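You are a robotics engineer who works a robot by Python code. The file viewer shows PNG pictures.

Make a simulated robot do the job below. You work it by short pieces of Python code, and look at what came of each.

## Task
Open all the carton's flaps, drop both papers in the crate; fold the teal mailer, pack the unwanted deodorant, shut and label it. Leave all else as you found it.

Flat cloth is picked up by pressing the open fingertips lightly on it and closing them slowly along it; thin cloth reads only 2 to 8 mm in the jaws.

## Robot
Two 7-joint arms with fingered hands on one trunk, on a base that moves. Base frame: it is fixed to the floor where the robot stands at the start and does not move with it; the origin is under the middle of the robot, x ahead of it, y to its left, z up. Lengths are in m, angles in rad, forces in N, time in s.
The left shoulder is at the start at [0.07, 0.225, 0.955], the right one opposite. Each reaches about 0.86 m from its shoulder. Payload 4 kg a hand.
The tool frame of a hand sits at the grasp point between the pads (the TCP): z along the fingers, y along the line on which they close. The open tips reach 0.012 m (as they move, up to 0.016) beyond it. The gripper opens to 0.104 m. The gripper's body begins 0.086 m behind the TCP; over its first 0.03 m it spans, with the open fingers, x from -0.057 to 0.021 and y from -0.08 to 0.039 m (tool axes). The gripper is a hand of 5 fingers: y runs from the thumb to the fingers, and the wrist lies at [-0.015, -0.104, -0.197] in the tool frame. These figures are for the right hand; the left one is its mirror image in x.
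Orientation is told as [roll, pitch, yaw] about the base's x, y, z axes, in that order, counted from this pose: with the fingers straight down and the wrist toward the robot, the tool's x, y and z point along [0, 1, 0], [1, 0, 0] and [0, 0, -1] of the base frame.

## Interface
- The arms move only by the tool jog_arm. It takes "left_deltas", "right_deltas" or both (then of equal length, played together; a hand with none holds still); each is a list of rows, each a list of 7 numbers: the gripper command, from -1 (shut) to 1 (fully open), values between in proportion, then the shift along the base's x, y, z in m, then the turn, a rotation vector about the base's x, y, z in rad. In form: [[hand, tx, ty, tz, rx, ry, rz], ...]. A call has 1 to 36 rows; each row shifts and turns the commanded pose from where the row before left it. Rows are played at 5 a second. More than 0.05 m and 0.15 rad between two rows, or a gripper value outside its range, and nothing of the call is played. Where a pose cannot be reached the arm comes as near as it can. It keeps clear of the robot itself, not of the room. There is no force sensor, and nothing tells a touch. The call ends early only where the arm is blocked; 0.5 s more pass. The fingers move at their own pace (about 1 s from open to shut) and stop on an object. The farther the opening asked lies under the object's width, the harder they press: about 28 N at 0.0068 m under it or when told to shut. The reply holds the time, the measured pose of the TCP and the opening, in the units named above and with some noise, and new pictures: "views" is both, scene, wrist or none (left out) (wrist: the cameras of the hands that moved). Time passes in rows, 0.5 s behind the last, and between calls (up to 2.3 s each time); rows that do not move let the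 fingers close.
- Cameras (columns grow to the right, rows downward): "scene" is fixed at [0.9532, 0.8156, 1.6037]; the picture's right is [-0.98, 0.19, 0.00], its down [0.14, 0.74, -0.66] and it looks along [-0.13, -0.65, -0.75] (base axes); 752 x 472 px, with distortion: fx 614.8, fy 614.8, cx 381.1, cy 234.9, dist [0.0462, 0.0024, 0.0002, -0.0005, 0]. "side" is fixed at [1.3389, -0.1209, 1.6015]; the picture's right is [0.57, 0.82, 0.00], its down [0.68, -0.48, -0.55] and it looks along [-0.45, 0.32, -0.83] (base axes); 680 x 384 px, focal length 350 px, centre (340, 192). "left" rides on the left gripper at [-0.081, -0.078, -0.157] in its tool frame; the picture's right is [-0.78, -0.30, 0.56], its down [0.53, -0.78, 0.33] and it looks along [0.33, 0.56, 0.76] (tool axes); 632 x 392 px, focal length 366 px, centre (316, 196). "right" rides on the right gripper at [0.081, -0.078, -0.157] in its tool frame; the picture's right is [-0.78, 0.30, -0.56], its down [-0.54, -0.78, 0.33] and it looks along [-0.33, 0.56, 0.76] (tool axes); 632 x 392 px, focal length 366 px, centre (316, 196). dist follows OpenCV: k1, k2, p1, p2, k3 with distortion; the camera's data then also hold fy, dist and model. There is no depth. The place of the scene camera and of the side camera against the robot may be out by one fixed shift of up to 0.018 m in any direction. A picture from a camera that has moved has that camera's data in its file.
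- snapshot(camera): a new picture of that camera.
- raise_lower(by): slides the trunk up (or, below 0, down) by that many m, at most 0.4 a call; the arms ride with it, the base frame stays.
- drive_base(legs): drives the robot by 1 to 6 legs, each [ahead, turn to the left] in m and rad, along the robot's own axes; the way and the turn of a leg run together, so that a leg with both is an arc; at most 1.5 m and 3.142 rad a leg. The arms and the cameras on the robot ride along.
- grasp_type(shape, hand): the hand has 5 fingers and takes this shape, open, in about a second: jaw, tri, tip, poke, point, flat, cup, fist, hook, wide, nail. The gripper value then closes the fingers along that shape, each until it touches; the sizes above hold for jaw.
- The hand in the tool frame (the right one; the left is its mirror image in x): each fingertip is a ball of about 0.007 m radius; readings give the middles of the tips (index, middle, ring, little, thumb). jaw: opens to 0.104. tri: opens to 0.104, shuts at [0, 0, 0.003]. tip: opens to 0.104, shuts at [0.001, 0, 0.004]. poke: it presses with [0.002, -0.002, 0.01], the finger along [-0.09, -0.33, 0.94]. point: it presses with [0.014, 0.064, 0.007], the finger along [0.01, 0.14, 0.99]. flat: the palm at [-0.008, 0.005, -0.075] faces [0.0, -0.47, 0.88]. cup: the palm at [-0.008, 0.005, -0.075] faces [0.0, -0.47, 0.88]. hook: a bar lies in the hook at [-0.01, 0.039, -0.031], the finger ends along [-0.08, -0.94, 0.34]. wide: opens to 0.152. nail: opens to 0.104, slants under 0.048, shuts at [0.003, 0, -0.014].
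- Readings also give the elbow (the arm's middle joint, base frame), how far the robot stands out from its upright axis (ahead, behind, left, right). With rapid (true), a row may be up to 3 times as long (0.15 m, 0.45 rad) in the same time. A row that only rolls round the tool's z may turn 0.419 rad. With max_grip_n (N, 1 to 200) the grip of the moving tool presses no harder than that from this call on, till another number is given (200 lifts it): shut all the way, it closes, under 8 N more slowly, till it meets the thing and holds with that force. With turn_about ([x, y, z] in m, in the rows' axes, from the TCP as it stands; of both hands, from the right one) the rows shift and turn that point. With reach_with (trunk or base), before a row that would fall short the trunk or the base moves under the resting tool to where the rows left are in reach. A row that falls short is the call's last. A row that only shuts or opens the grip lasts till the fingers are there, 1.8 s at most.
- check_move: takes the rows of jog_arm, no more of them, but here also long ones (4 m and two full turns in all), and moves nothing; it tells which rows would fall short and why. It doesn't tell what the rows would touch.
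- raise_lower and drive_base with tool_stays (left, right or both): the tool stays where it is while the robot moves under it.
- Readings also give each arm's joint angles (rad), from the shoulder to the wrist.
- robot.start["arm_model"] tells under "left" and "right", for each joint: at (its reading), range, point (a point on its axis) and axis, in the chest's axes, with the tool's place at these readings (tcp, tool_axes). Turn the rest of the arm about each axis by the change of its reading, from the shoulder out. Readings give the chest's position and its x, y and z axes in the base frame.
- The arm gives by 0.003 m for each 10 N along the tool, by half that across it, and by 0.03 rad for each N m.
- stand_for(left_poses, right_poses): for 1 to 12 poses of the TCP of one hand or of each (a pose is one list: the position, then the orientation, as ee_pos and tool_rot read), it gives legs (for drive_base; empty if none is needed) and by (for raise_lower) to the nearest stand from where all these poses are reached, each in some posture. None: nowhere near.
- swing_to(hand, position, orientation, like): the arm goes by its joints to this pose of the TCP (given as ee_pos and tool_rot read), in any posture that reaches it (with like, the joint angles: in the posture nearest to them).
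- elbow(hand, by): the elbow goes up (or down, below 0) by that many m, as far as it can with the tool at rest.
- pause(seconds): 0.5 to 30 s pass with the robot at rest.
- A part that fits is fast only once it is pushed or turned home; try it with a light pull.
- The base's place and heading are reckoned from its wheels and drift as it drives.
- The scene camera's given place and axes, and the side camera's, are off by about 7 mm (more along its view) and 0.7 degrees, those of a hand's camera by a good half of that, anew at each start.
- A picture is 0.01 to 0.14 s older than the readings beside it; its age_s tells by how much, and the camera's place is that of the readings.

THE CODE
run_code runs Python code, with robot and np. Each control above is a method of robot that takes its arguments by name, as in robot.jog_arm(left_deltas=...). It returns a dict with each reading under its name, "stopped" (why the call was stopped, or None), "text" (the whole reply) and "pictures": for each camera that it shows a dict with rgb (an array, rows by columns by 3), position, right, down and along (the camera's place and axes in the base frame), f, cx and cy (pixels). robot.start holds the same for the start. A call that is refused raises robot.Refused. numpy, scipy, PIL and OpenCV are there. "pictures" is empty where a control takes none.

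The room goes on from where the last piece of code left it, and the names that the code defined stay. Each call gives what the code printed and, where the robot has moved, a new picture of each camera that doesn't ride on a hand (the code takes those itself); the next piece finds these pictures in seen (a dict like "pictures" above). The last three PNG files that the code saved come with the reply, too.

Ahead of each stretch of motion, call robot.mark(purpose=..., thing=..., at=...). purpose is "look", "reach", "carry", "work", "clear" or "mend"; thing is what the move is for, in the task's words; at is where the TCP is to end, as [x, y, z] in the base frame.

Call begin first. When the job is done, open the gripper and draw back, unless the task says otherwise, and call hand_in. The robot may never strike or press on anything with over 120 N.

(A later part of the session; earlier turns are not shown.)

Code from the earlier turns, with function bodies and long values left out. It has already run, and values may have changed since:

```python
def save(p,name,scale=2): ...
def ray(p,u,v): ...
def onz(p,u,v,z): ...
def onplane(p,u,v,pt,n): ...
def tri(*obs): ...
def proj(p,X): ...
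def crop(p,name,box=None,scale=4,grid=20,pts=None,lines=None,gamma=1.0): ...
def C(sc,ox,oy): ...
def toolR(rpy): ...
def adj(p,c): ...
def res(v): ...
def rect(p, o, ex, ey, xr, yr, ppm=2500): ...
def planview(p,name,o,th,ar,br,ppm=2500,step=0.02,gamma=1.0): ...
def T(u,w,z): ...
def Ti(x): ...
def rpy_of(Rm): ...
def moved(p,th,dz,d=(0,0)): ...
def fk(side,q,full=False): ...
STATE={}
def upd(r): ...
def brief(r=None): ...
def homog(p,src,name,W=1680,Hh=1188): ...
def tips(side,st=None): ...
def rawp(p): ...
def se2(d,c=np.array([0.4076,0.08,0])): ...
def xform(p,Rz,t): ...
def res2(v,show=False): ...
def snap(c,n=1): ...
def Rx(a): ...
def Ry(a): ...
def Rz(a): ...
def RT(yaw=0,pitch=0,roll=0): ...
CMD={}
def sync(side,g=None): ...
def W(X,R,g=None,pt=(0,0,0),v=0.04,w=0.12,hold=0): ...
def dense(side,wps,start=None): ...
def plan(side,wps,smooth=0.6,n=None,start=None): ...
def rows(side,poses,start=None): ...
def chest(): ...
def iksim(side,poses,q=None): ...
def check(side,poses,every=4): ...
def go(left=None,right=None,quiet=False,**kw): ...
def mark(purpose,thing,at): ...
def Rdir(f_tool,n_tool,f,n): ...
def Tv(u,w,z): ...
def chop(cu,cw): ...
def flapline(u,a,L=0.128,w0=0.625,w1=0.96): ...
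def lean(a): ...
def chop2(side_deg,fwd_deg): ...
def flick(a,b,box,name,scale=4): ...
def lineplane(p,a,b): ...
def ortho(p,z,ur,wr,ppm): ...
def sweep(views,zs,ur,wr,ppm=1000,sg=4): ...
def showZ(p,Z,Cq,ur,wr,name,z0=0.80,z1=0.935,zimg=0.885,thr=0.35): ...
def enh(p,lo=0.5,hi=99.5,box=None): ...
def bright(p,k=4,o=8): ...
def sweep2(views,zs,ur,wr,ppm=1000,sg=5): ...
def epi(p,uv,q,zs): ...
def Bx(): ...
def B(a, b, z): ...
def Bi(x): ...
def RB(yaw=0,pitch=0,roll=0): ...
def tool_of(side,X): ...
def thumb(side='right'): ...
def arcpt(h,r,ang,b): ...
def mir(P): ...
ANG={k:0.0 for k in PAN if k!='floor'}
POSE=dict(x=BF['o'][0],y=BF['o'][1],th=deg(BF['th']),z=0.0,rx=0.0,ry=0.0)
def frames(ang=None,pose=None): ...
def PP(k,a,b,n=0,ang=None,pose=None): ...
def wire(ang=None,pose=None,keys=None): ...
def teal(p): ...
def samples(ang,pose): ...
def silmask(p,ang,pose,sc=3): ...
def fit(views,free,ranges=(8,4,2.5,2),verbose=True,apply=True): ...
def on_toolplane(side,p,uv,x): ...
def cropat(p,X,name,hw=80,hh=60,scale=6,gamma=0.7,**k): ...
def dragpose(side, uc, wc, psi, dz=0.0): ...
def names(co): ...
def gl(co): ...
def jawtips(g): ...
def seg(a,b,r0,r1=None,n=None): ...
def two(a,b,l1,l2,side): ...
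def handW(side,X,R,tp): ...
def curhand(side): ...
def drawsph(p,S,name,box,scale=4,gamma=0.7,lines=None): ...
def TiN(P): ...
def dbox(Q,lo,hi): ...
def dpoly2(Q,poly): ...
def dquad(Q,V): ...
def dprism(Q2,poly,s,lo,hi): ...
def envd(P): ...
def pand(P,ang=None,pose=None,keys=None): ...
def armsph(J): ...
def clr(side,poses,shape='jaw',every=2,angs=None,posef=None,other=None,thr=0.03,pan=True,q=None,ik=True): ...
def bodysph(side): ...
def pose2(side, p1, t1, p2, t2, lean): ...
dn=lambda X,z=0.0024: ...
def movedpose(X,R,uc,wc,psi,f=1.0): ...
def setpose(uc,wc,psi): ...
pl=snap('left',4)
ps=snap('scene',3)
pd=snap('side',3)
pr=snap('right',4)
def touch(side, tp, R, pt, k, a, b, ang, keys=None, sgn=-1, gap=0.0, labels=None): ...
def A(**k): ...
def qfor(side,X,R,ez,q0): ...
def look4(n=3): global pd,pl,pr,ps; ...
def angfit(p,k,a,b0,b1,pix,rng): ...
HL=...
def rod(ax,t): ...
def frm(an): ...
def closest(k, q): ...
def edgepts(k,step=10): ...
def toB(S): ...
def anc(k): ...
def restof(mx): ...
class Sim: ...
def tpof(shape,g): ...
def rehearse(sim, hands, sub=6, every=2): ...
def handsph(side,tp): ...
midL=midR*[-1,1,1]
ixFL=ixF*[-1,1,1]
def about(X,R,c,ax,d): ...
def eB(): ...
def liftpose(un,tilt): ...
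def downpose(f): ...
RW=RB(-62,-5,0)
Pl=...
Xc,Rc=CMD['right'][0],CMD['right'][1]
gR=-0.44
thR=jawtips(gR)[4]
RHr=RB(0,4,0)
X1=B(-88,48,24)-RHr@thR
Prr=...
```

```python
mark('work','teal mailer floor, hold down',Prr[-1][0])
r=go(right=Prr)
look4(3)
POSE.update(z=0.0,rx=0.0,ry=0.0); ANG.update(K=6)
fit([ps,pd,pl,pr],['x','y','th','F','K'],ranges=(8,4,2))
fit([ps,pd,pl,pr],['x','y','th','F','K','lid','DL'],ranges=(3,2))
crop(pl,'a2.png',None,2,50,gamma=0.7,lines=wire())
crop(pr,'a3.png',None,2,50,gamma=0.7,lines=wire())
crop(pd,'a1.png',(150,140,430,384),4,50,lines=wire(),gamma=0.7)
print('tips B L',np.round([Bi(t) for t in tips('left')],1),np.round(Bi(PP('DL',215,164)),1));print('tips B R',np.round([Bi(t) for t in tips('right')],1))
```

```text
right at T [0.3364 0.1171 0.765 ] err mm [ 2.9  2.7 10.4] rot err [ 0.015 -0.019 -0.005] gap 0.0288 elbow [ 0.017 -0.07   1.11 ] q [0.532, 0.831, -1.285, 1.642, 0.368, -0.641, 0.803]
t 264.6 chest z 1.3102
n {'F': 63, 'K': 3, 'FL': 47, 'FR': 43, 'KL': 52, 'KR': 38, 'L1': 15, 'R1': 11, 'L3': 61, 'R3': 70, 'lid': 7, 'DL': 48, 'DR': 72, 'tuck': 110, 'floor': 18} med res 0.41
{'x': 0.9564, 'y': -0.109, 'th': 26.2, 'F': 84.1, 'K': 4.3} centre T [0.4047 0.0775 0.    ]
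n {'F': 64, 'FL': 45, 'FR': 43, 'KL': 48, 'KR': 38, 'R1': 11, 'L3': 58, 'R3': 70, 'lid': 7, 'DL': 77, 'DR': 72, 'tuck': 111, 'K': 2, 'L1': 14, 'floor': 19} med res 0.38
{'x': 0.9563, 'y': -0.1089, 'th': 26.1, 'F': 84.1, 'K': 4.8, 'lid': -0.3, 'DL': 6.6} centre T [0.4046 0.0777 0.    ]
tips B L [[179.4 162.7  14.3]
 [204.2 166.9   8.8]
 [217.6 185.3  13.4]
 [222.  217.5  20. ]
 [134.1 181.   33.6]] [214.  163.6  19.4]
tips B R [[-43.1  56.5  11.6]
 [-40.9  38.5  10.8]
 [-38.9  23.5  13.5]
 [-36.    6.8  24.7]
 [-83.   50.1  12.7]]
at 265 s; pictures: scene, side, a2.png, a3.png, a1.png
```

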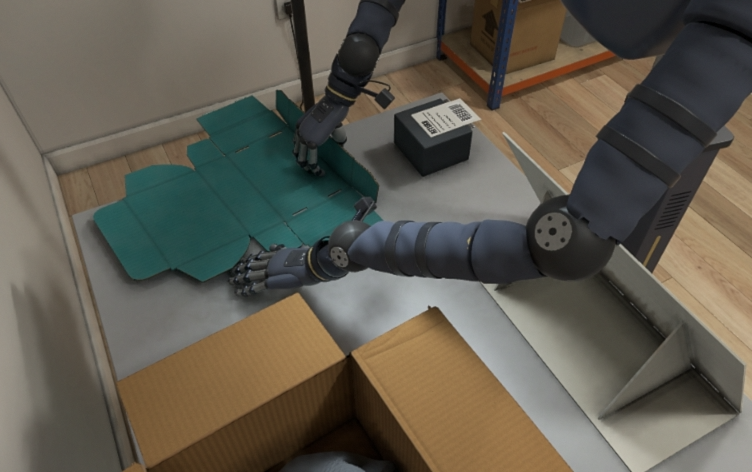

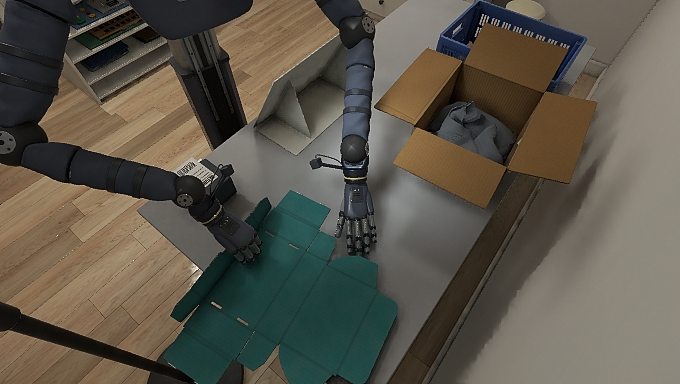

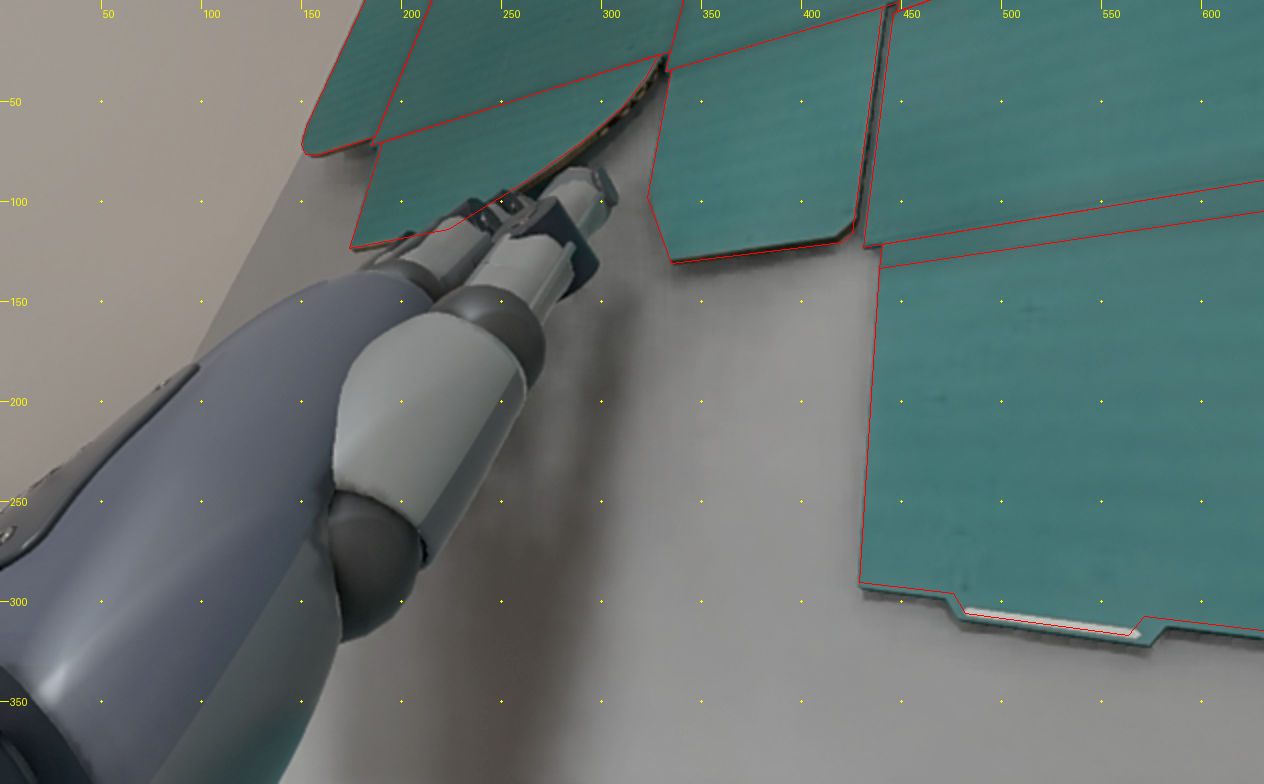

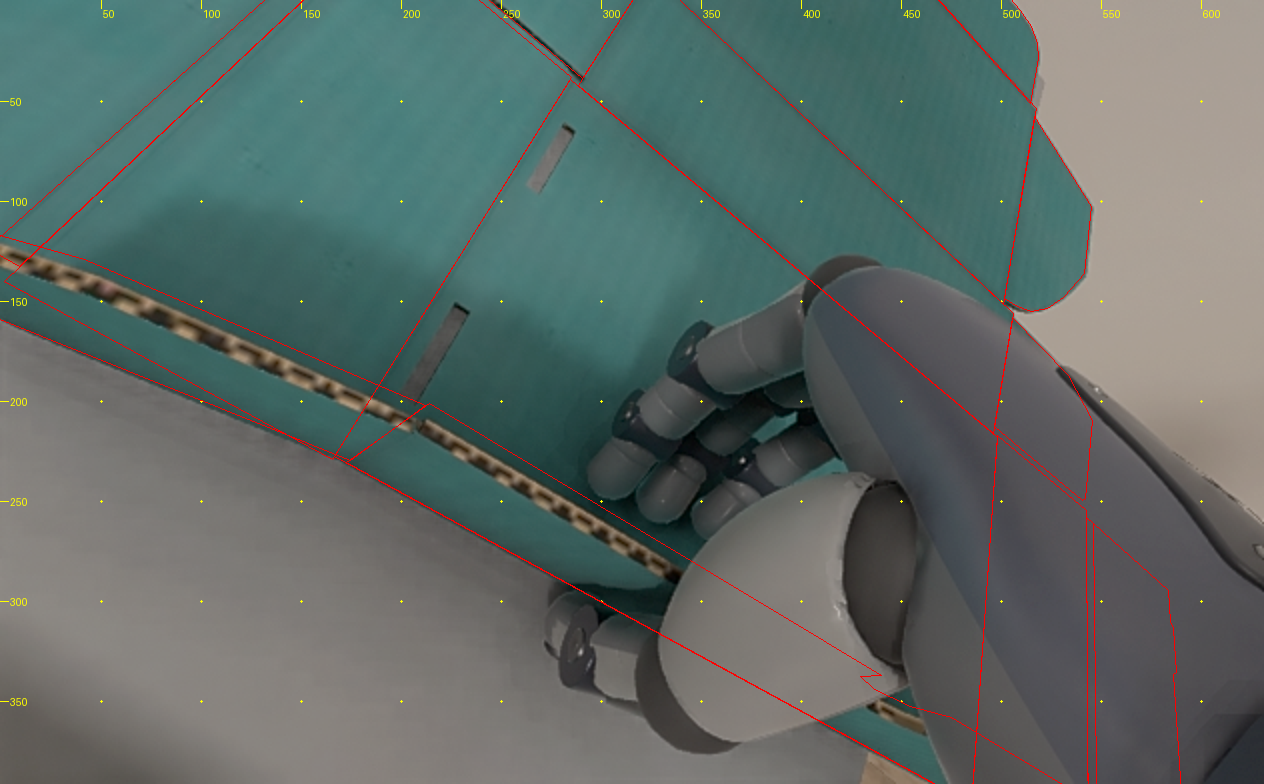

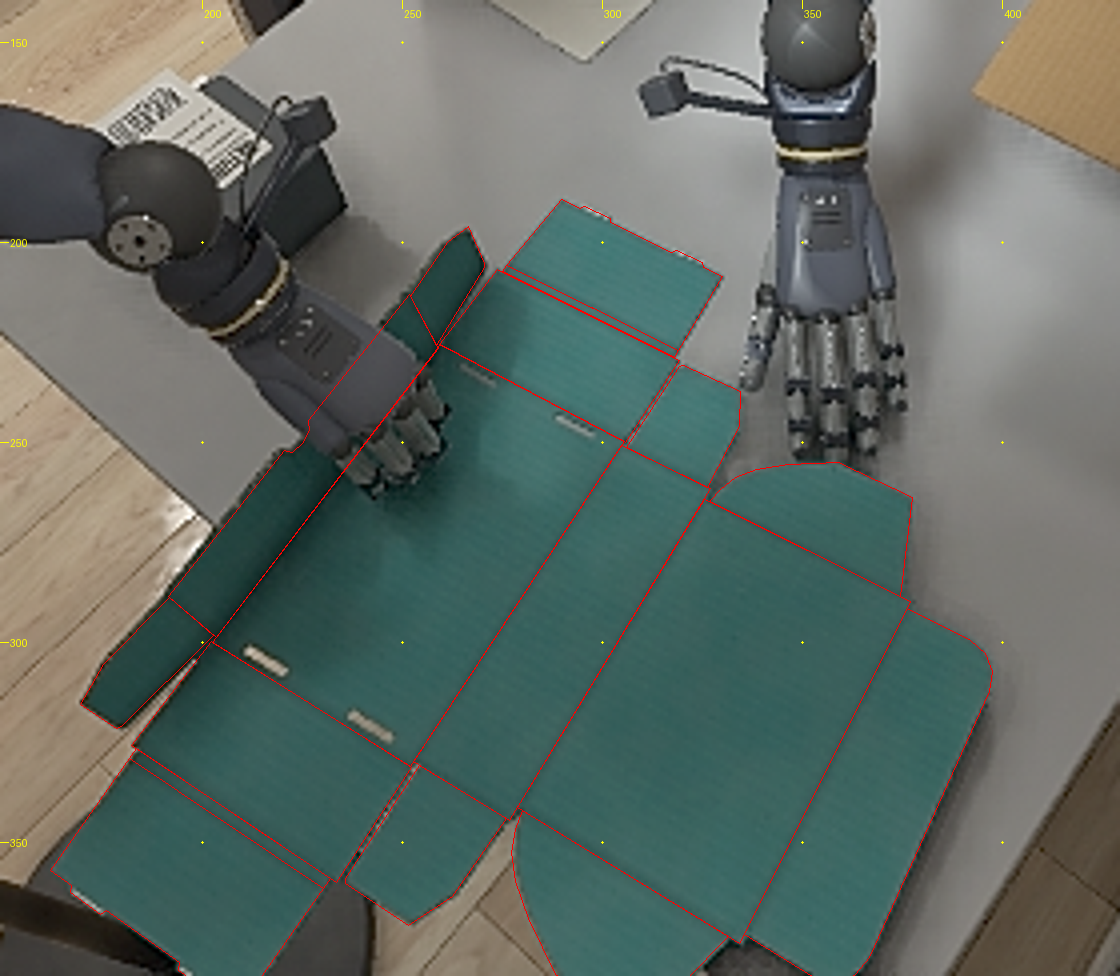

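```python
KU=1.7
def _step(s,S):
    if not hasattr(s,'mx'): s.mx={f:abs(s.rest[f])*2 for f in s.free}
    kk=np.array([KU*HL[f]*(1+1.7*np.exp(-s.mx[f]/20)) for f in s.free])
    for it in range(50):
        Fr=frm(s.an); C_=s.contacts(Fr,S)
        g=-kk*np.radians([s.an[f]-s.rest[f] for f in s.free]); Hh=np.diag(kk); out=[]
        for i,f in enumerate(s.free):
            if f in ('F','K') and s.an[f]>148: g[i]-=8000*np.radians(s.an[f]-148); Hh[i,i]+=8000
        for k,k2,j,P_,n,pen,kc,cp in C_:
            J=s.jac(Fr,k,P_)-s.jac(Fr,k2,P_); Jn=n@J; f=kc*pen*n; g=g+kc*pen*Jn; Hh=Hh+kc*np.outer(Jn,Jn)
            if s.mu>0 and s.Fprev is not None:
                Pp=s.Fprev[k][1]+s.Fprev[k][0]@cp; u=P_-Pp
                if k2 is None: u=u-(S[j,:3]-s.prev[j,:3])
                else: u=u-(P_-(s.Fprev[k2][1]+s.Fprev[k2][0]@((P_-Fr[k2][1])@Fr[k2][0])))
                u=u-n*(u@n); c=s.mu*kc*pen/(np.linalg.norm(u)+0.08); Jt=J-np.outer(n,Jn)
                g=g-c*(u@Jt); Hh=Hh+c*Jt.T@Jt; f=f-c*u
            out.append((k,k2,j,P_,f))
        d=np.degrees(np.linalg.solve(Hh,g)); m=np.abs(d).max(); d*=min(1,(1.0 if it<10 else 0.3)/(m+1e-9))*(1 if it<6 else 0.5)
        for f,x in zip(s.free,d): s.an[f]+=x
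        if m<0.01: break
    for f in s.free:
        s.mx[f]=max(s.mx[f],abs(s.an[f])); r_=restof(s.an[f])
        if s.an[f]>s.rest[f] and r_>s.rest[f]: s.rest[f]=r_
        if s.an[f]<s.rest[f]-70: s.rest[f]=s.an[f]+70
    s.prev=S.copy(); s.Fprev=frm(s.an); s.out=out
Sim.step=_step
sync('left',1.0)
print(np.round(Bi(CMD['left'][0]+CMD['left'][1]@midL),1))
KW=[((211,138,11),-62,-5,0),((198,120,48),-78,0,0),((172,106,76),-98,8,0),((134,96,86),-116,15,0),((96,90,78),-126,20,0),((66,88,68),-126,24,0),((42,87,56),-120,28,0),((29,86,44),-114,32,0),((24,86,36),-110,34,0)]
wl_=[W(B(*p_),RB(y_,pi_,ro_),pt=midL,v=0.016 if i<7 else 0.008,w=0.1) for i,(p_,y_,pi_,ro_) in enumerate(KW)]
Pl=plan('left',wl_); print(len(Pl))
Xh=np.array(STATE['right_ee_pos']); Rh_=toolR(STATE['right_tool_rot'])
hold=[(Xh,Rh_,gR)]
for mu in (0.0,0.6):
    sm=Sim(A(K=5,DL=6,lid=0),['K','lid','DL','KL','tuck'],['K','lid','DL','KL','tuck'],mu=mu,kc=1.5); sm.rest.update(K=0,DL=0,lid=0)
    res_=rehearse(sm,[('left',Pl,'flat'),('right',hold,'jaw')],every=2)
clr('left',Pl,'flat',every=2,thr=0.04,pan=False,other=bodysph('right'))
```

```text
[204.4 165.3   9.2]
24
0 K 5 lid 2 DL 4 KL 0 tuck 0 | F [0 0 1] DL/Lmiddle 1
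2 K 13 lid 4 DL 8 KL 0 tuck 0 | F [ 0 -1  1] DL/Lindex 2
4 K 28 lid 5 DL 13 KL 0 tuck 0 | F [ 0 -1  2] DL/Lindex 2
6 K 35 lid 6 DL 23 KL 0 tuck 0 | F [-1 -1  1] DL/LindexP 1, DL/Lindex 1
8 K 44 lid 8 DL 21 KL 0 tuck 0 | F [-1 -1  1] DL/LindexP 1, DL/Lindex 1
10 K 53 lid 8 DL 15 KL 0 tuck 0 | F [-2 -1  1] DL/Lindex 2
12 K 67 lid 5 DL -1 KL 0 tuck 0 | F [-3 -1  1] DL/Lindex 5, DL/Lthumb 2
14 K 85 lid -2 DL -19 KL 0 tuck 0 | F [-5 -1  1] DL/Lindex 9, DL/Lthumb 5
16 K 105 lid 4 DL -37 KL 0 tuck 0 | F [-5 -2  1] DL/Lindex 8, DL/Lthumb 7
18 K 127 lid 3 DL -47 KL 0 tuck 0 | F [-5  1 -2] lid/Lindex 1, DL/Lindex 10, DL/Lthumb 7
20 K 142 lid -13 DL -53 KL 0 tuck -4 | F [-7  4 -6] lid/Lindex 6, DL/Lindex 12, DL/Lthumb 6, tuck/Rwrist 1
22 K 151 lid -24 DL -55 KL 0 tuck -8 | F [-15   9 -12] K/Lmiddle 1, lid/Lindex 19, lid/Rpalm 2, lid/RmiddleP 3, lid/Rmiddle 1, DL/LindexP 1, DL/Lindex 18, DL/Lthumb 8, tuck/Rwrist 2
23 K 152 lid -25 DL -54 KL 0 tuck -7 | F [-15  11 -13] K/Lmiddle 2, lid/Lindex 22, lid/Rpalm 2, lid/RmiddleP 5, lid/Rmiddle 2, lid/RringP 1, lid/Rring 1, DL/LindexP 2, DL/Lindex 21, DL/Lthumb 9, tuck/Rwrist 2
rest {'K': 82, 'lid': 0, 'DL': 7, 'KL': 0, 'tuck': 0}
0 K 5 lid 2 DL 4 KL 0 tuck 0 | F [0 0 1] DL/Lmiddle 1
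2 K 11 lid 3 DL 14 KL 0 tuck 0 | F [ 1 -3  2] DL/Lindex 3
4 K 19 lid 3 DL 31 KL 0 tuck 0 | F [ 1 -2  2] DL/Lindex 3
6 K 30 lid 4 DL 34 KL 0 tuck 0 | F [ 0 -2  2] DL/Lindex 3
8 K 42 lid 6 DL 28 KL 0 tuck 0 | F [-1 -2  2] DL/Lindex 3
10 K 53 lid 6 DL 19 KL 0 tuck 0 | F [-2 -3  1] DL/Lindex 4, DL/Lthumb 1
12 K 67 lid 4 DL 1 KL 0 tuck 0 | F [-3 -5  1] DL/Lindex 6, DL/Lthumb 4
14 K 86 lid -5 DL -17 KL 0 tuck 0 | F [-6 -3 -6] DL/Lindex 9, DL/Lthumb 6
16 K 108 lid -15 DL -31 KL 0 tuck 0 | F [-6 -2 -6] DL/Lindex 11, DL/Lthumb 7
18 K 129 lid -14 DL -44 KL 0 tuck 0 | F [-10   2  -2] lid/Lindex 2, DL/Lindex 15, DL/Lthumb 7
20 K 142 lid -11 DL -54 KL 0 tuck -11 | F [-13  -3   0] lid/Lindex 5, DL/Lindex 11, DL/Lthumb 9, tuck/Rwrist 3
22 K 151 lid -24 DL -55 KL 0 tuck -10 | F [-21  -7  -8] K/Lmiddle 1, lid/Lindex 20, lid/Rpalm 4, lid/RmiddleP 6, lid/Rmiddle 1, lid/RringP 0, lid/Rring 0, DL/LindexP 0, DL/Lindex 19, DL/Lthumb 9, tuck/Rwrist 3
23 K 152 lid -24 DL -55 KL 0 tuck -9 | F [-22  -7  -9] K/Lmiddle 2, lid/Lindex 23, lid/Rpalm 5, lid/RmiddleP 10, lid/Rmiddle 2, lid/RringP 2, lid/Rring 1, lid/RlittleP 0, lid/Rlittle 0, DL/LindexP 1, DL/Lindex 22, DL/Lthumb 11, tuck/Rwrist 3
rest {'K': 82, 'lid': 0, 'DL': 13, 'KL': 0, 'tuck': 0}
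0 [0.502 0.343 0.731] q [ 0.71  0.32 -1.35  1.01  0.62 -0.39  0.37] | table/middle 2
2 [0.517 0.327 0.736] q [ 0.84  0.27 -1.55  0.88  0.99 -0.29  0.12] | table/middle 7
4 [0.527 0.325 0.764] q [ 0.96  0.26 -1.64  0.85  1.55 -0.37 -0.43] | cflapR/wrist 37
6 [0.534 0.324 0.791] q [ 1.01  0.23 -1.57  0.77  1.71 -0.59 -0.76] | 
8 [0.541 0.32  0.813] q [ 1.07  0.15 -1.54  0.64  1.77 -0.79 -0.99] | 
10 [0.543 0.313 0.83 ] q [ 1.11  0.03 -1.53  0.46  1.8  -0.95 -1.19] | 
12 [0.541 0.302 0.843] q [ 1.15 -0.18 -1.52  0.13  1.81 -1.1  -1.47] | 
14 [0.528 0.287 0.846] q [ 1.16 -0.25 -1.57  0.09  1.77 -1.15 -1.53] IKERR 0.003 | 
16 [0.502 0.277 0.845] q [ 1.15 -0.31 -1.62  0.09  1.72 -1.16 -1.48] IKERR 0.006 | 
18 [0.466 0.271 0.84 ] q [ 1.11 -0.31 -1.44  0.09  1.5  -1.17 -1.38] IKERR 0.041 | 
20 [0.441 0.268 0.835] q [ 1.09 -0.31 -1.44  0.09  1.5  -1.18 -1.26] IKERR 0.069 | other/index 38
22 [0.423 0.266 0.83 ] q [ 1.06 -0.31 -1.44  0.09  1.5  -1.19 -1.16] IKERR 0.088 | other/index 30
23 [0.422 0.266 0.83 ] q [ 1.06 -0.31 -1.44  0.09  1.5  -1.19 -1.15] IKERR 0.090 | other/index 30
at 265 s; pictures: none, as the robot has not moved
```

```python
def kpt(th,r_,b_,off=9):
    t=np.radians(th); return B(74+r_*np.cos(t)+off*np.sin(t),b_,1.2+r_*np.sin(t)-off*np.cos(t))
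KW=[(9,120,138,-66,-4,0,9),(22,122,130,-80,-2,-4,12),(40,120,124,-92,2,-10,12),(60,112,120,-100,6,-18,11),(82,102,114,-104,10,-26,10),(105,94,108,-104,14,-30,10),(126,87,103,-100,17,-32,9),(142,82,100,-96,19,-33,9),(153,80,99,-94,20,-33,9)]
wl_=[W(kpt(t_,r_,b_,o_),RB(y_,pi_,ro_),pt=ixFL,v=0.016 if i<8 else 0.008,w=0.1) for i,(t_,r_,b_,y_,pi_,ro_,o_) in enumerate(KW)]
wl_[0]=W(B(212,136,9.5),RB(-64,-5,0),pt=midL,v=0.008)
Pl=plan('left',wl_); print(len(Pl))
for mu in (0.0,0.6):
    sm=Sim(A(K=5,DL=6,lid=0),['K','lid','DL','KL','tuck'],['K','lid','DL','KL','tuck'],mu=mu,kc=1.5); sm.rest.update(K=0,DL=0,lid=0)
    res_=rehearse(sm,[('left',Pl,'flat'),('right',hold,'jaw')],every=2)
clr('left',Pl,'flat',every=2,thr=0.04,pan=False,other=bodysph('right'))
```

```text
25
0 K 5 lid 2 DL 4 KL 0 tuck 0 | F [0 0 1] DL/Lmiddle 1
2 K 9 lid 3 DL 6 KL 0 tuck 0 | F [ 0 -1  1] DL/Lindex 1
4 K 13 lid 4 DL 8 KL 0 tuck 0 | F [ 0 -1  1] DL/Lindex 2
6 K 20 lid 5 DL 9 KL 0 tuck 0 | F [ 0 -1  1] DL/Lindex 2
8 K 29 lid 6 DL 12 KL 0 tuck 0 | F [-1  0  1] DL/LindexP 1, DL/Lindex 1
10 K 40 lid 8 DL 12 KL 0 tuck 0 | F [-1  0  1] DL/LindexP 1, DL/Lindex 0
12 K 54 lid 7 DL 6 KL 0 tuck 0 | F [-2  0  1] DL/Lindex 2
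14 K 73 lid 3 DL -6 KL 0 tuck 0 | F [-3 -1  1] DL/Lindex 6, DL/Lthumb 2
16 K 94 lid -1 DL -25 KL 0 tuck 0 | F [-5  1  0] DL/Lindex 10, DL/Lthumb 5
18 K 114 lid -6 DL -40 KL 0 tuck 0 | F [-7  5 -2] DL/Lindex 18, DL/Lthumb 9
20 K 136 lid -25 DL -43 KL 0 tuck 0 | F [-11   4  -3] lid/Lindex 3, DL/LindexP 11, DL/Lindex 25, DL/Lthumb 27
22 K 153 lid -39 DL -44 KL 0 tuck 0 | F [-23   2 -13] K/Lmiddle 9, lid/Lindex 9, DL/LindexP 22, DL/Lindex 32, DL/Lthumb 45
24 K 157 lid -43 DL -43 KL 0 tuck 0 | F [-30   5 -25] K/Lmiddle 16, K/Lring 4, lid/Lindex 14, lid/RmiddleP 4, lid/Rmiddle 3, DL/LindexP 26, DL/Lindex 40, DL/Lthumb 50
rest {'K': 86, 'lid': 0, 'DL': 1, 'KL': 0, 'tuck': 0}
0 K 5 lid 2 DL 4 KL 0 tuck 0 | F [0 0 1] DL/Lmiddle 1
2 K 8 lid 3 DL 7 KL 0 tuck 0 | F [ 1 -2  1] DL/Lindex 3
4 K 12 lid 3 DL 11 KL 0 tuck 0 | F [ 1 -2  2] DL/Lindex 3
6 K 18 lid 4 DL 14 KL 0 tuck 0 | F [ 1 -1  2] DL/Lindex 3
8 K 23 lid 4 DL 25 KL 0 tuck 0 | F [ 0 -1  2] DL/LindexP 1, DL/Lindex 2
10 K 37 lid 6 DL 22 KL 0 tuck 0 | F [-1 -2  1] DL/Lindex 2
12 K 53 lid 6 DL 15 KL 0 tuck 0 | F [-2 -2  1] DL/Lindex 3, DL/Lthumb 0
14 K 73 lid 3 DL -5 KL 0 tuck 0 | F [-4 -5 -1] DL/Lindex 7, DL/Lthumb 4
16 K 95 lid -5 DL -23 KL 0 tuck 0 | F [-6 -4 -5] DL/Lindex 10, DL/Lthumb 6
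18 K 116 lid -14 DL -36 KL 0 tuck 0 | F [-6 -2 -7] DL/Lindex 13, DL/Lthumb 8
20 K 138 lid -28 DL -44 KL 0 tuck 0 | F [ -5 -14 -10] DL/LindexP 12, DL/Lindex 11, DL/Lthumb 26
22 K 155 lid -40 DL -48 KL 0 tuck 0 | F [-11 -27 -26] K/Lmiddle 3, lid/Lindex 1, lid/RmiddleP 2, lid/Rmiddle 2, DL/LindexP 23, DL/Lindex 19, DL/Lthumb 46
24 K 158 lid -41 DL -47 KL 0 tuck 0 | F [-19 -36 -32] K/Lmiddle 12, K/Lring 3, lid/Lindex 7, lid/RmiddleP 16, lid/Rmiddle 7, lid/RringP 5, lid/Rring 4, DL/LindexP 28, DL/Lindex 34, DL/Lthumb 56
rest {'K': 87, 'lid': 0, 'DL': 10, 'KL': 0, 'tuck': 0}
0 [0.502 0.344 0.731] q [ 0.71  0.33 -1.35  1.02  0.61 -0.39  0.38] | table/middle 2
2 [0.511 0.336 0.731] q [ 0.79  0.3  -1.46  0.93  0.81 -0.32  0.24] | table/middle 2
4 [0.523 0.327 0.733] q [ 0.9   0.24 -1.66  0.8   1.33 -0.23 -0.13] | table/middle 4, cflapR/wrist 31
6 [0.541 0.329 0.748] q [ 0.88  0.16 -1.4   0.57  1.83 -0.5  -0.96] | cflapR/arm 11
8 [0.55  0.328 0.773] q [ 0.99 -0.08 -1.24  0.05  1.96 -0.86 -1.41] IKERR 0.005 | cflapR/wrist 33
10 [0.545 0.323 0.802] q [ 1.04  0.   -1.31  0.25  1.89 -1.   -1.26] IKERR 0.016 | 
12 [0.526 0.317 0.823] q [ 1.1  -0.01 -1.57  0.25  2.12 -1.13 -1.24] IKERR 0.023 | 
14 [0.5   0.308 0.835] q [ 1.08 -0.01 -1.42  0.25  1.97 -1.29 -1.18] IKERR 0.085 | 
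16 [0.469 0.299 0.84 ] q [ 1.13 -0.07 -1.67  0.25  2.16 -1.28 -1.08] IKERR 0.022 | 
18 [0.437 0.29  0.835] q [ 1.1  -0.13 -1.69  0.25  2.12 -1.29 -0.96] IKERR 0.008 | 
20 [0.406 0.281 0.821] q [ 1.05 -0.25 -1.7   0.06  2.13 -1.31 -0.94] IKERR 0.004 | 
22 [0.386 0.276 0.807] q [ 1.01 -0.26 -1.57  0.06  1.98 -1.27 -0.87] IKERR 0.009 | other/index 33
24 [0.382 0.275 0.802] q [ 1.   -0.26 -1.57  0.06  1.98 -1.26 -0.86] IKERR 0.011 | other/index 31
at 265 s; pictures: none, as the robot has not moved
```

```python
KW=[(9,120,138,-66,-4,0,9),(22,108,126,-78,-7,0,13),(42,96,114,-92,-8,0,12),(66,87,106,-104,-9,0,10),(92,82,103,-110,-9,0,9),(118,78,101,-112,-8,0,9),(140,74,99,-110,-6,0,9),(153,72,98,-108,-4,0,9)]
def kway(KW):
    w_=[W(kpt(t_,r_,b_,o_),RB(y_,pi_,ro_),pt=ixFL,v=0.016 if i<len(KW)-1 else 0.008,w=0.1) for i,(t_,r_,b_,y_,pi_,ro_,o_) in enumerate(KW)]
    w_[0]=W(B(210,140,9.5),RB(-62,-5,0),pt=midL,v=0.008); return w_
Pl=plan('left',kway(KW)); print(len(Pl))
for mu in (0.0,0.6):
    sm=Sim(A(K=5,DL=6,lid=0),['K','lid','DL','KL','tuck'],['K','lid','DL','KL','tuck'],mu=mu,kc=1.5); sm.rest.update(K=0,DL=0,lid=0)
    res_=rehearse(sm,[('left',Pl,'flat'),('right',hold,'jaw')],every=2)
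clr('left',Pl,'flat',every=2,thr=0.04,pan=False,other=bodysph('right'))
```

```text
23
0 K 5 lid 2 DL 4 KL 0 tuck 0 | F [0 0 1] DL/Lmiddle 1
2 K 9 lid 3 DL 6 KL 0 tuck 0 | F [ 0 -1  1] DL/Lindex 1
4 K 13 lid 4 DL 8 KL 0 tuck 0 | F [ 0 -1  1] DL/Lindex 2
6 K 20 lid 4 DL 9 KL 0 tuck 0 | F [ 0 -1  2] DL/Lindex 2
8 K 32 lid 5 DL 12 KL 0 tuck 0 | F [-1 -1  2] DL/Lindex 2
10 K 46 lid 5 DL 13 KL 0 tuck 0 | F [-2  0  1] DL/Lindex 2
12 K 66 lid 4 DL 3 KL 0 tuck 0 | F [-3  0  1] lid/Lindex 1, DL/Lindex 2
14 K 86 lid 4 DL 3 KL 0 tuck 0 | F [-4  0  0] lid/Lindex 2, DL/Lindex 2
16 K 108 lid 3 DL 3 KL 0 tuck 0 | F [-5  0 -2] lid/Lindex 3, DL/Lindex 2, DL/Lthumb 0
18 K 130 lid 1 DL 3 KL 0 tuck -0 | F [-5  1 -4] lid/Lindex 5, DL/Lindex 1
20 K 146 lid -18 DL 5 KL 0 tuck -6 | F [-7  1 -7] K/Lindex 1, lid/Lindex 9, DL/Lindex 2, DL/Lthumb 0, tuck/Rwrist 1
22 K 151 lid -23 DL 7 KL 0 tuck -7 | F [-12   2 -11] K/Lindex 2, lid/Lindex 13, lid/Rpalm 0, DL/Lindex 4, DL/Lthumb 1, tuck/Rwrist 2
rest {'K': 81, 'lid': 0, 'DL': 3, 'KL': 0, 'tuck': 0}
0 K 5 lid 2 DL 4 KL 0 tuck 0 | F [0 0 1] DL/Lmiddle 1
2 K 8 lid 2 DL 8 KL 0 tuck 0 | F [ 1 -2  1] DL/Lindex 3
4 K 12 lid 3 DL 11 KL 0 tuck 0 | F [ 1 -3  2] DL/Lindex 3
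6 K 16 lid 3 DL 19 KL 0 tuck 0 | F [ 0 -2  2] DL/Lindex 3
8 K 26 lid 4 DL 24 KL 0 tuck 0 | F [-1 -2  2] DL/Lindex 3
10 K 45 lid 4 DL 14 KL 0 tuck 0 | F [-2 -2  1] DL/Lindex 3
12 K 66 lid 4 DL 8 KL 0 tuck 0 | F [-3 -2  1] lid/Lindex 2, DL/Lindex 2
14 K 86 lid 3 DL 8 KL 0 tuck 0 | F [-4 -1  1] lid/Lindex 2, DL/Lindex 2
16 K 108 lid 3 DL 8 KL 0 tuck 0 | F [-5 -1  0] lid/Lindex 3, DL/Lindex 2
18 K 130 lid 1 DL 8 KL 0 tuck -0 | F [-5 -2 -3] lid/Lindex 5, DL/Lindex 1
20 K 146 lid -18 DL 8 KL 0 tuck -5 | F [-9 -3 -6] K/Lindex 1, lid/Lindex 9, DL/Lindex 2, tuck/Rwrist 1
22 K 151 lid -23 DL 8 KL 0 tuck -7 | F [-13  -3 -11] K/Lindex 2, lid/Lindex 13, DL/Lindex 5, tuck/Rwrist 2
rest {'K': 81, 'lid': 0, 'DL': 8, 'KL': 0, 'tuck': 0}
0 [0.501 0.344 0.731] q [ 0.71  0.33 -1.35  1.02  0.61 -0.39  0.38] | table/middle 2
2 [0.509 0.335 0.731] q [ 0.77  0.3  -1.43  0.94  0.76 -0.33  0.28] | table/middle 2
4 [0.52  0.327 0.733] q [ 0.88  0.25 -1.64  0.83  1.2  -0.23 -0.03] | table/middle 5, cflapR/wrist 35
6 [0.534 0.322 0.74 ] q [ 0.84  0.19 -1.42  0.65  1.85 -0.39 -0.99] | cflapR/wrist 9
8 [0.538 0.314 0.757] q [ 0.87  0.12 -1.27  0.48  1.96 -0.61 -1.36] | cflapR/arm 10
10 [0.533 0.302 0.774] q [ 0.92  0.03 -1.22  0.32  2.01 -0.8  -1.58] | cflapR/arm 28
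12 [0.52  0.29  0.786] q [ 0.96 -0.04 -1.21  0.19  2.03 -0.94 -1.73] | 
14 [0.499 0.281 0.792] q [ 0.93  0.04 -1.26  0.43  1.98 -0.93 -1.63] | 
16 [0.473 0.273 0.788] q [ 0.9   0.1  -1.31  0.6   1.93 -0.88 -1.53] | 
18 [0.448 0.269 0.775] q [ 0.87  0.14 -1.37  0.74  1.87 -0.79 -1.4 ] | 
20 [0.432 0.267 0.763] q [ 0.86  0.16 -1.43  0.82  1.81 -0.71 -1.28] | other/index 36
22 [0.428 0.267 0.76 ] q [ 0.85  0.17 -1.45  0.84  1.79 -0.69 -1.23] | other/index 34
at 265 s; pictures: none, as the robot has not moved
```

```python
KW=[(9,120,138,-66,-4,0,9),(22,108,126,-68,-3,0,13),(42,96,114,-80,-2,0,12),(66,87,106,-97,-5,0,10),(92,82,103,-108,-8,0,9),(118,78,101,-112,-8,0,9),(140,74,99,-110,-6,0,9),(155,72,98,-108,-4,0,9)]
wk=kway(KW)
Pl=plan('left',wk); print(len(Pl))
sm=Sim(A(K=5,DL=6,lid=0),['K','lid','DL','KL','tuck'],['K','lid','DL','KL','tuck'],mu=0.5,kc=1.5); sm.rest.update(K=0,DL=0,lid=0)
res_=rehearse(sm,[('left',Pl,'flat'),('right',hold,'jaw')],every=2)
clr('left',Pl,'flat',every=2,thr=0.04,pan=False,other=bodysph('right'))
Pa=plan('left',wk[:3])
mark('work','teal mailer back wall',Pl[-1][0])
r=go(left=Pa)
look4(2)
ANG.update(K=40,lid=5,DL=15)
fit([ps,pd,pl,pr],['K','lid','DL'],ranges=(14,8,4,2))
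fit([ps,pd,pl,pr],['x','y','th','K','lid','DL'],ranges=(4,2))
crop(pl,'a2.png',None,2,50,gamma=0.7,lines=wire())
crop(pd,'a1.png',(150,140,430,384),4,50,lines=wire(),gamma=0.7)
print('tips B L',np.round([Bi(t) for t in tips('left')],1))
```

```text
22
0 K 5 lid 2 DL 4 KL 0 tuck 0 | F [0 0 1] DL/Lmiddle 1
2 K 8 lid 3 DL 7 KL 0 tuck 0 | F [ 0 -2  1] DL/Lindex 2
4 K 14 lid 3 DL 12 KL 0 tuck 0 | F [ 0 -3  2] DL/Lindex 3
6 K 22 lid 4 DL 33 KL 0 tuck 0 | F [-1 -3  2] DL/Lindex 3
8 K 41 lid 4 DL 28 KL 0 tuck 0 | F [-1 -3  2] DL/Lindex 3
10 K 59 lid 4 DL 14 KL 0 tuck 0 | F [-3 -2  1] lid/Lindex 1, DL/Lindex 2
12 K 79 lid 3 DL 13 KL 0 tuck 0 | F [-4 -1  0] lid/Lindex 2, DL/Lindex 2
14 K 100 lid 3 DL 13 KL 0 tuck 0 | F [-4 -1 -1] lid/Lindex 3, DL/Lindex 2
16 K 122 lid 3 DL 13 KL 0 tuck 0 | F [-5 -1 -2] lid/Lindex 4, DL/Lindex 2
18 K 142 lid -13 DL 13 KL 0 tuck -5 | F [-9 -1 -5] K/Lindex 1, lid/Lindex 8, DL/Lindex 2, tuck/Rwrist 1
20 K 152 lid -25 DL 13 KL 0 tuck -6 | F [-13  -2 -13] K/Lindex 2, lid/Lindex 16, lid/RmiddleP 2, lid/Rmiddle 1, lid/Rpalm 1, DL/Lindex 7, tuck/Rwrist 1
21 K 152 lid -26 DL 13 KL 0 tuck -5 | F [-13  -1 -15] K/Lindex 3, lid/Lindex 18, lid/RmiddleP 4, lid/Rmiddle 2, lid/Rpalm 1, lid/RringP 0, lid/Rring 0, DL/Lindex 8, tuck/Rwrist 1
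rest {'K': 82, 'lid': 0, 'DL': 13, 'KL': 0, 'tuck': 0}
0 [0.501 0.344 0.731] q [ 0.71  0.33 -1.35  1.02  0.61 -0.39  0.38] | table/middle 2
2 [0.509 0.335 0.731] q [ 0.77  0.3  -1.43  0.94  0.76 -0.33  0.28] | table/middle 2
4 [0.518 0.324 0.738] q [ 0.87  0.26 -1.6   0.86  1.11 -0.28  0.04] | table/middle 8
6 [0.52  0.314 0.761] q [ 0.95  0.25 -1.64  0.85  1.52 -0.35 -0.41] | 
8 [0.516 0.307 0.78 ] q [ 0.95  0.24 -1.54  0.83  1.7  -0.49 -0.77] | 
10 [0.513 0.298 0.79 ] q [ 0.93  0.2  -1.42  0.73  1.85 -0.66 -1.14] | 
12 [0.501 0.287 0.794] q [ 0.93  0.14 -1.35  0.64  1.93 -0.79 -1.39] | 
14 [0.481 0.277 0.791] q [ 0.91  0.11 -1.33  0.61  1.95 -0.86 -1.5 ] | 
16 [0.457 0.27  0.78 ] q [ 0.89  0.13 -1.37  0.7   1.91 -0.82 -1.46] | 
18 [0.436 0.268 0.766] q [ 0.87  0.16 -1.43  0.8   1.85 -0.73 -1.33] | other/index 38
20 [0.427 0.267 0.758] q [ 0.86  0.16 -1.47  0.83  1.81 -0.68 -1.25] | other/index 33
21 [0.427 0.267 0.757] q [ 0.86  0.16 -1.47  0.83  1.81 -0.68 -1.24] | other/index 33
left at T [0.5195 0.3107 0.7771] err mm [ 1.7  2.9 -0.3] rot err [ 0.    -0.004  0.005] gap 0.0 elbow [0.32  0.625 1.126] q [0.963, 0.257, -1.593, 0.866, 1.63, -0.442, -0.618]
t 267.1 chest z 1.3117
n {'F': 15, 'K': 2, 'KR': 8, 'R3': 20, 'lid': 27, 'DL': 58, 'L1': 1, 'L3': 11, 'DR': 4} med res 0.56
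{'K': 39.2, 'lid': -16.2, 'DL': 42.0} centre T [0.4046 0.0777 0.    ]
n {'F': 26, 'K': 2, 'FR': 21, 'KR': 6, 'R1': 11, 'R3': 32, 'lid': 34, 'DL': 70, 'L3': 13, 'DR': 9, 'KL': 3, 'floor': 1} med res 0.51
{'x': 0.9533, 'y': -0.1135, 'th': 24.4, 'K': 34.0, 'lid': -12.6, 'DL': 42.5} centre T [0.4005 0.0741 0.    ]
tips B L [[157.7 123.7  55.9]
 [182.2 119.   50. ]
 [201.4 131.1  55. ]
 [217.  158.7  63.6]
 [122.1 156.1  76.9]]
at 267 s; pictures: scene, side, a2.png, a1.png
```

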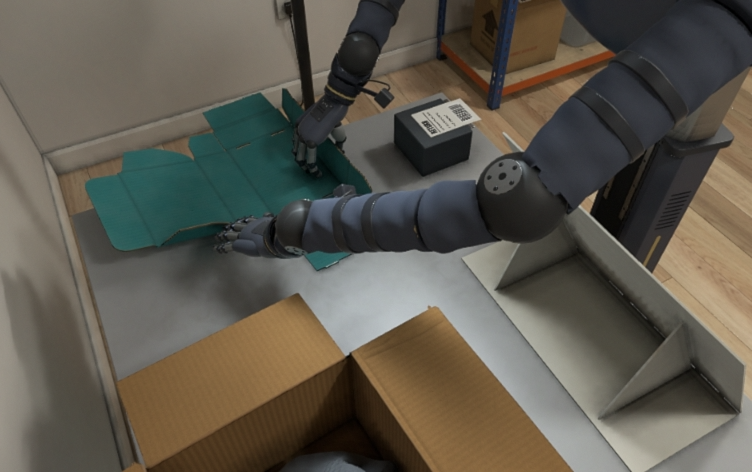

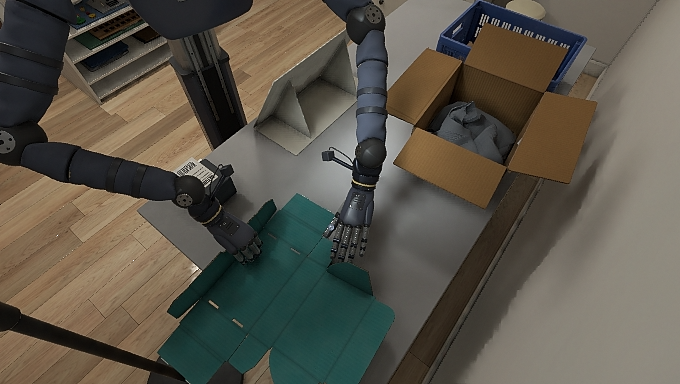

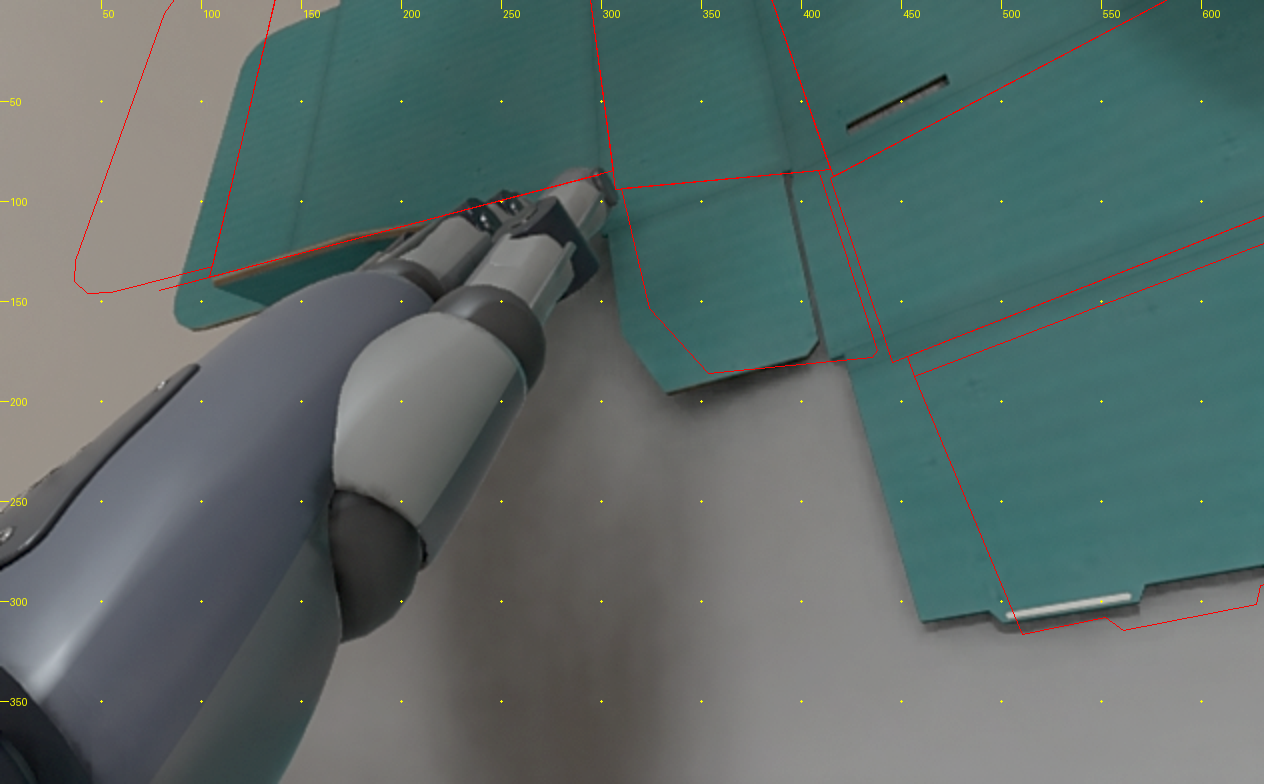

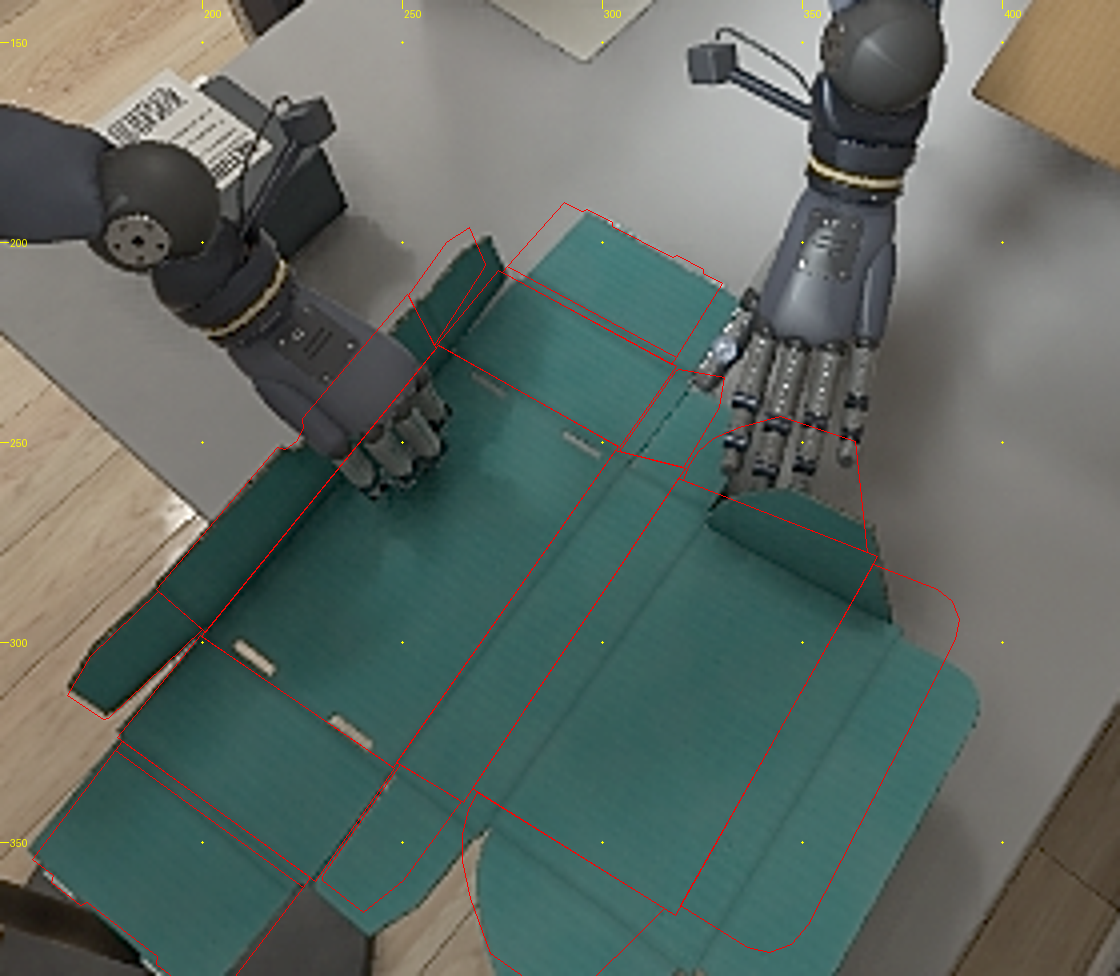

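```python
POSE.update(x=0.9563,y=-0.1089,th=21.0); ANG.update(K=10,lid=2,DL=68,F=84)
look4(3)
fit([ps,pd,pl,pr],['x','y','th','K'],ranges=(14,8,4,2))
fit([ps,pd,pl,pr],['x','y','th','K','lid','DL','F'],ranges=(6,4,2))
fit([ps,pd,pl,pr],['x','y','th','K','lid','DL','F','z','rx','ry'],ranges=(3,2))
crop(pl,'a2.png',None,2,50,gamma=0.7,lines=wire())
crop(pd,'a1.png',(150,140,430,384),4,50,lines=wire(),gamma=0.7)
crop(ps,'a3.png',(60,140,300,300),6,50,gamma=0.7)
print('tips B L',np.round([Bi(t) for t in tips('left')],1),STATE['left_fingertips']);print('tips B R',np.round([Bi(t) for t in tips('right')],1))
print(np.round([Bi(PP('DL',a_,b_)) for a_,b_ in [(146,105),(180,149),(208,164),(260,164)]],1))
```

```text
n {'F': 65, 'FL': 41, 'FR': 44, 'KR': 36, 'R1': 12, 'L3': 71, 'R3': 68, 'lid': 27, 'DL': 44, 'DR': 70, 'tuck': 111, 'KL': 27, 'L1': 14, 'floor': 20, 'K': 1} med res 0.36
{'x': 0.9596, 'y': -0.1121, 'th': 21.5, 'K': 12.7} centre T [0.4069 0.0737 0.    ]
n {'F': 64, 'K': 3, 'FL': 42, 'FR': 42, 'KR': 36, 'R1': 10, 'L3': 71, 'R3': 69, 'lid': 24, 'DL': 45, 'DR': 70, 'tuck': 111, 'KL': 27, 'L1': 12, 'floor': 20} med res 0.27
{'x': 0.9599, 'y': -0.1129, 'th': 21.5, 'K': 10.2, 'lid': 5.3, 'DL': 64.1, 'F': 84.2} centre T [0.4069 0.0728 0.    ]
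n {'F': 64, 'FL': 43, 'FR': 46, 'KR': 36, 'R1': 11, 'L3': 71, 'R3': 67, 'lid': 27, 'DL': 46, 'DR': 71, 'tuck': 111, 'KL': 24, 'L1': 14, 'floor': 20, 'K': 1} med res 0.23
{'x': 0.9602, 'y': -0.1129, 'th': 21.5, 'K': 10.7, 'lid': 4.4, 'DL': 64.0, 'F': 83.6, 'z': -0.0011, 'rx': 0.1, 'ry': -0.4} centre T [0.4072 0.0728 0.    ]
tips B L [[144.5 133.5  55.9]
 [169.2 130.1  50. ]
 [187.8 143.2  55. ]
 [201.9 171.6  63.6]
 [107.3 164.1  76.9]] [[-0.0118, 0.0954, -0.0253], [0.0112, 0.1049, -0.019], [0.0325, 0.0972, -0.0242], [0.0535, 0.0738, -0.0336], [-0.0398, 0.0571, -0.0478]]
tips B R [[-44.7  56.   11.8]
 [-42.3  39.   11.7]
 [-42.2  24.   15.3]
 [-38.    7.6  26.6]
 [-89.4  46.3  15.2]]
[[144.6 105.   14.8]
 [166.9 124.2  62. ]
 [190.3 130.8  82.4]
 [240.4 130.7  96.3]]
at 267 s; pictures: a2.png, a1.png, a3.png
```

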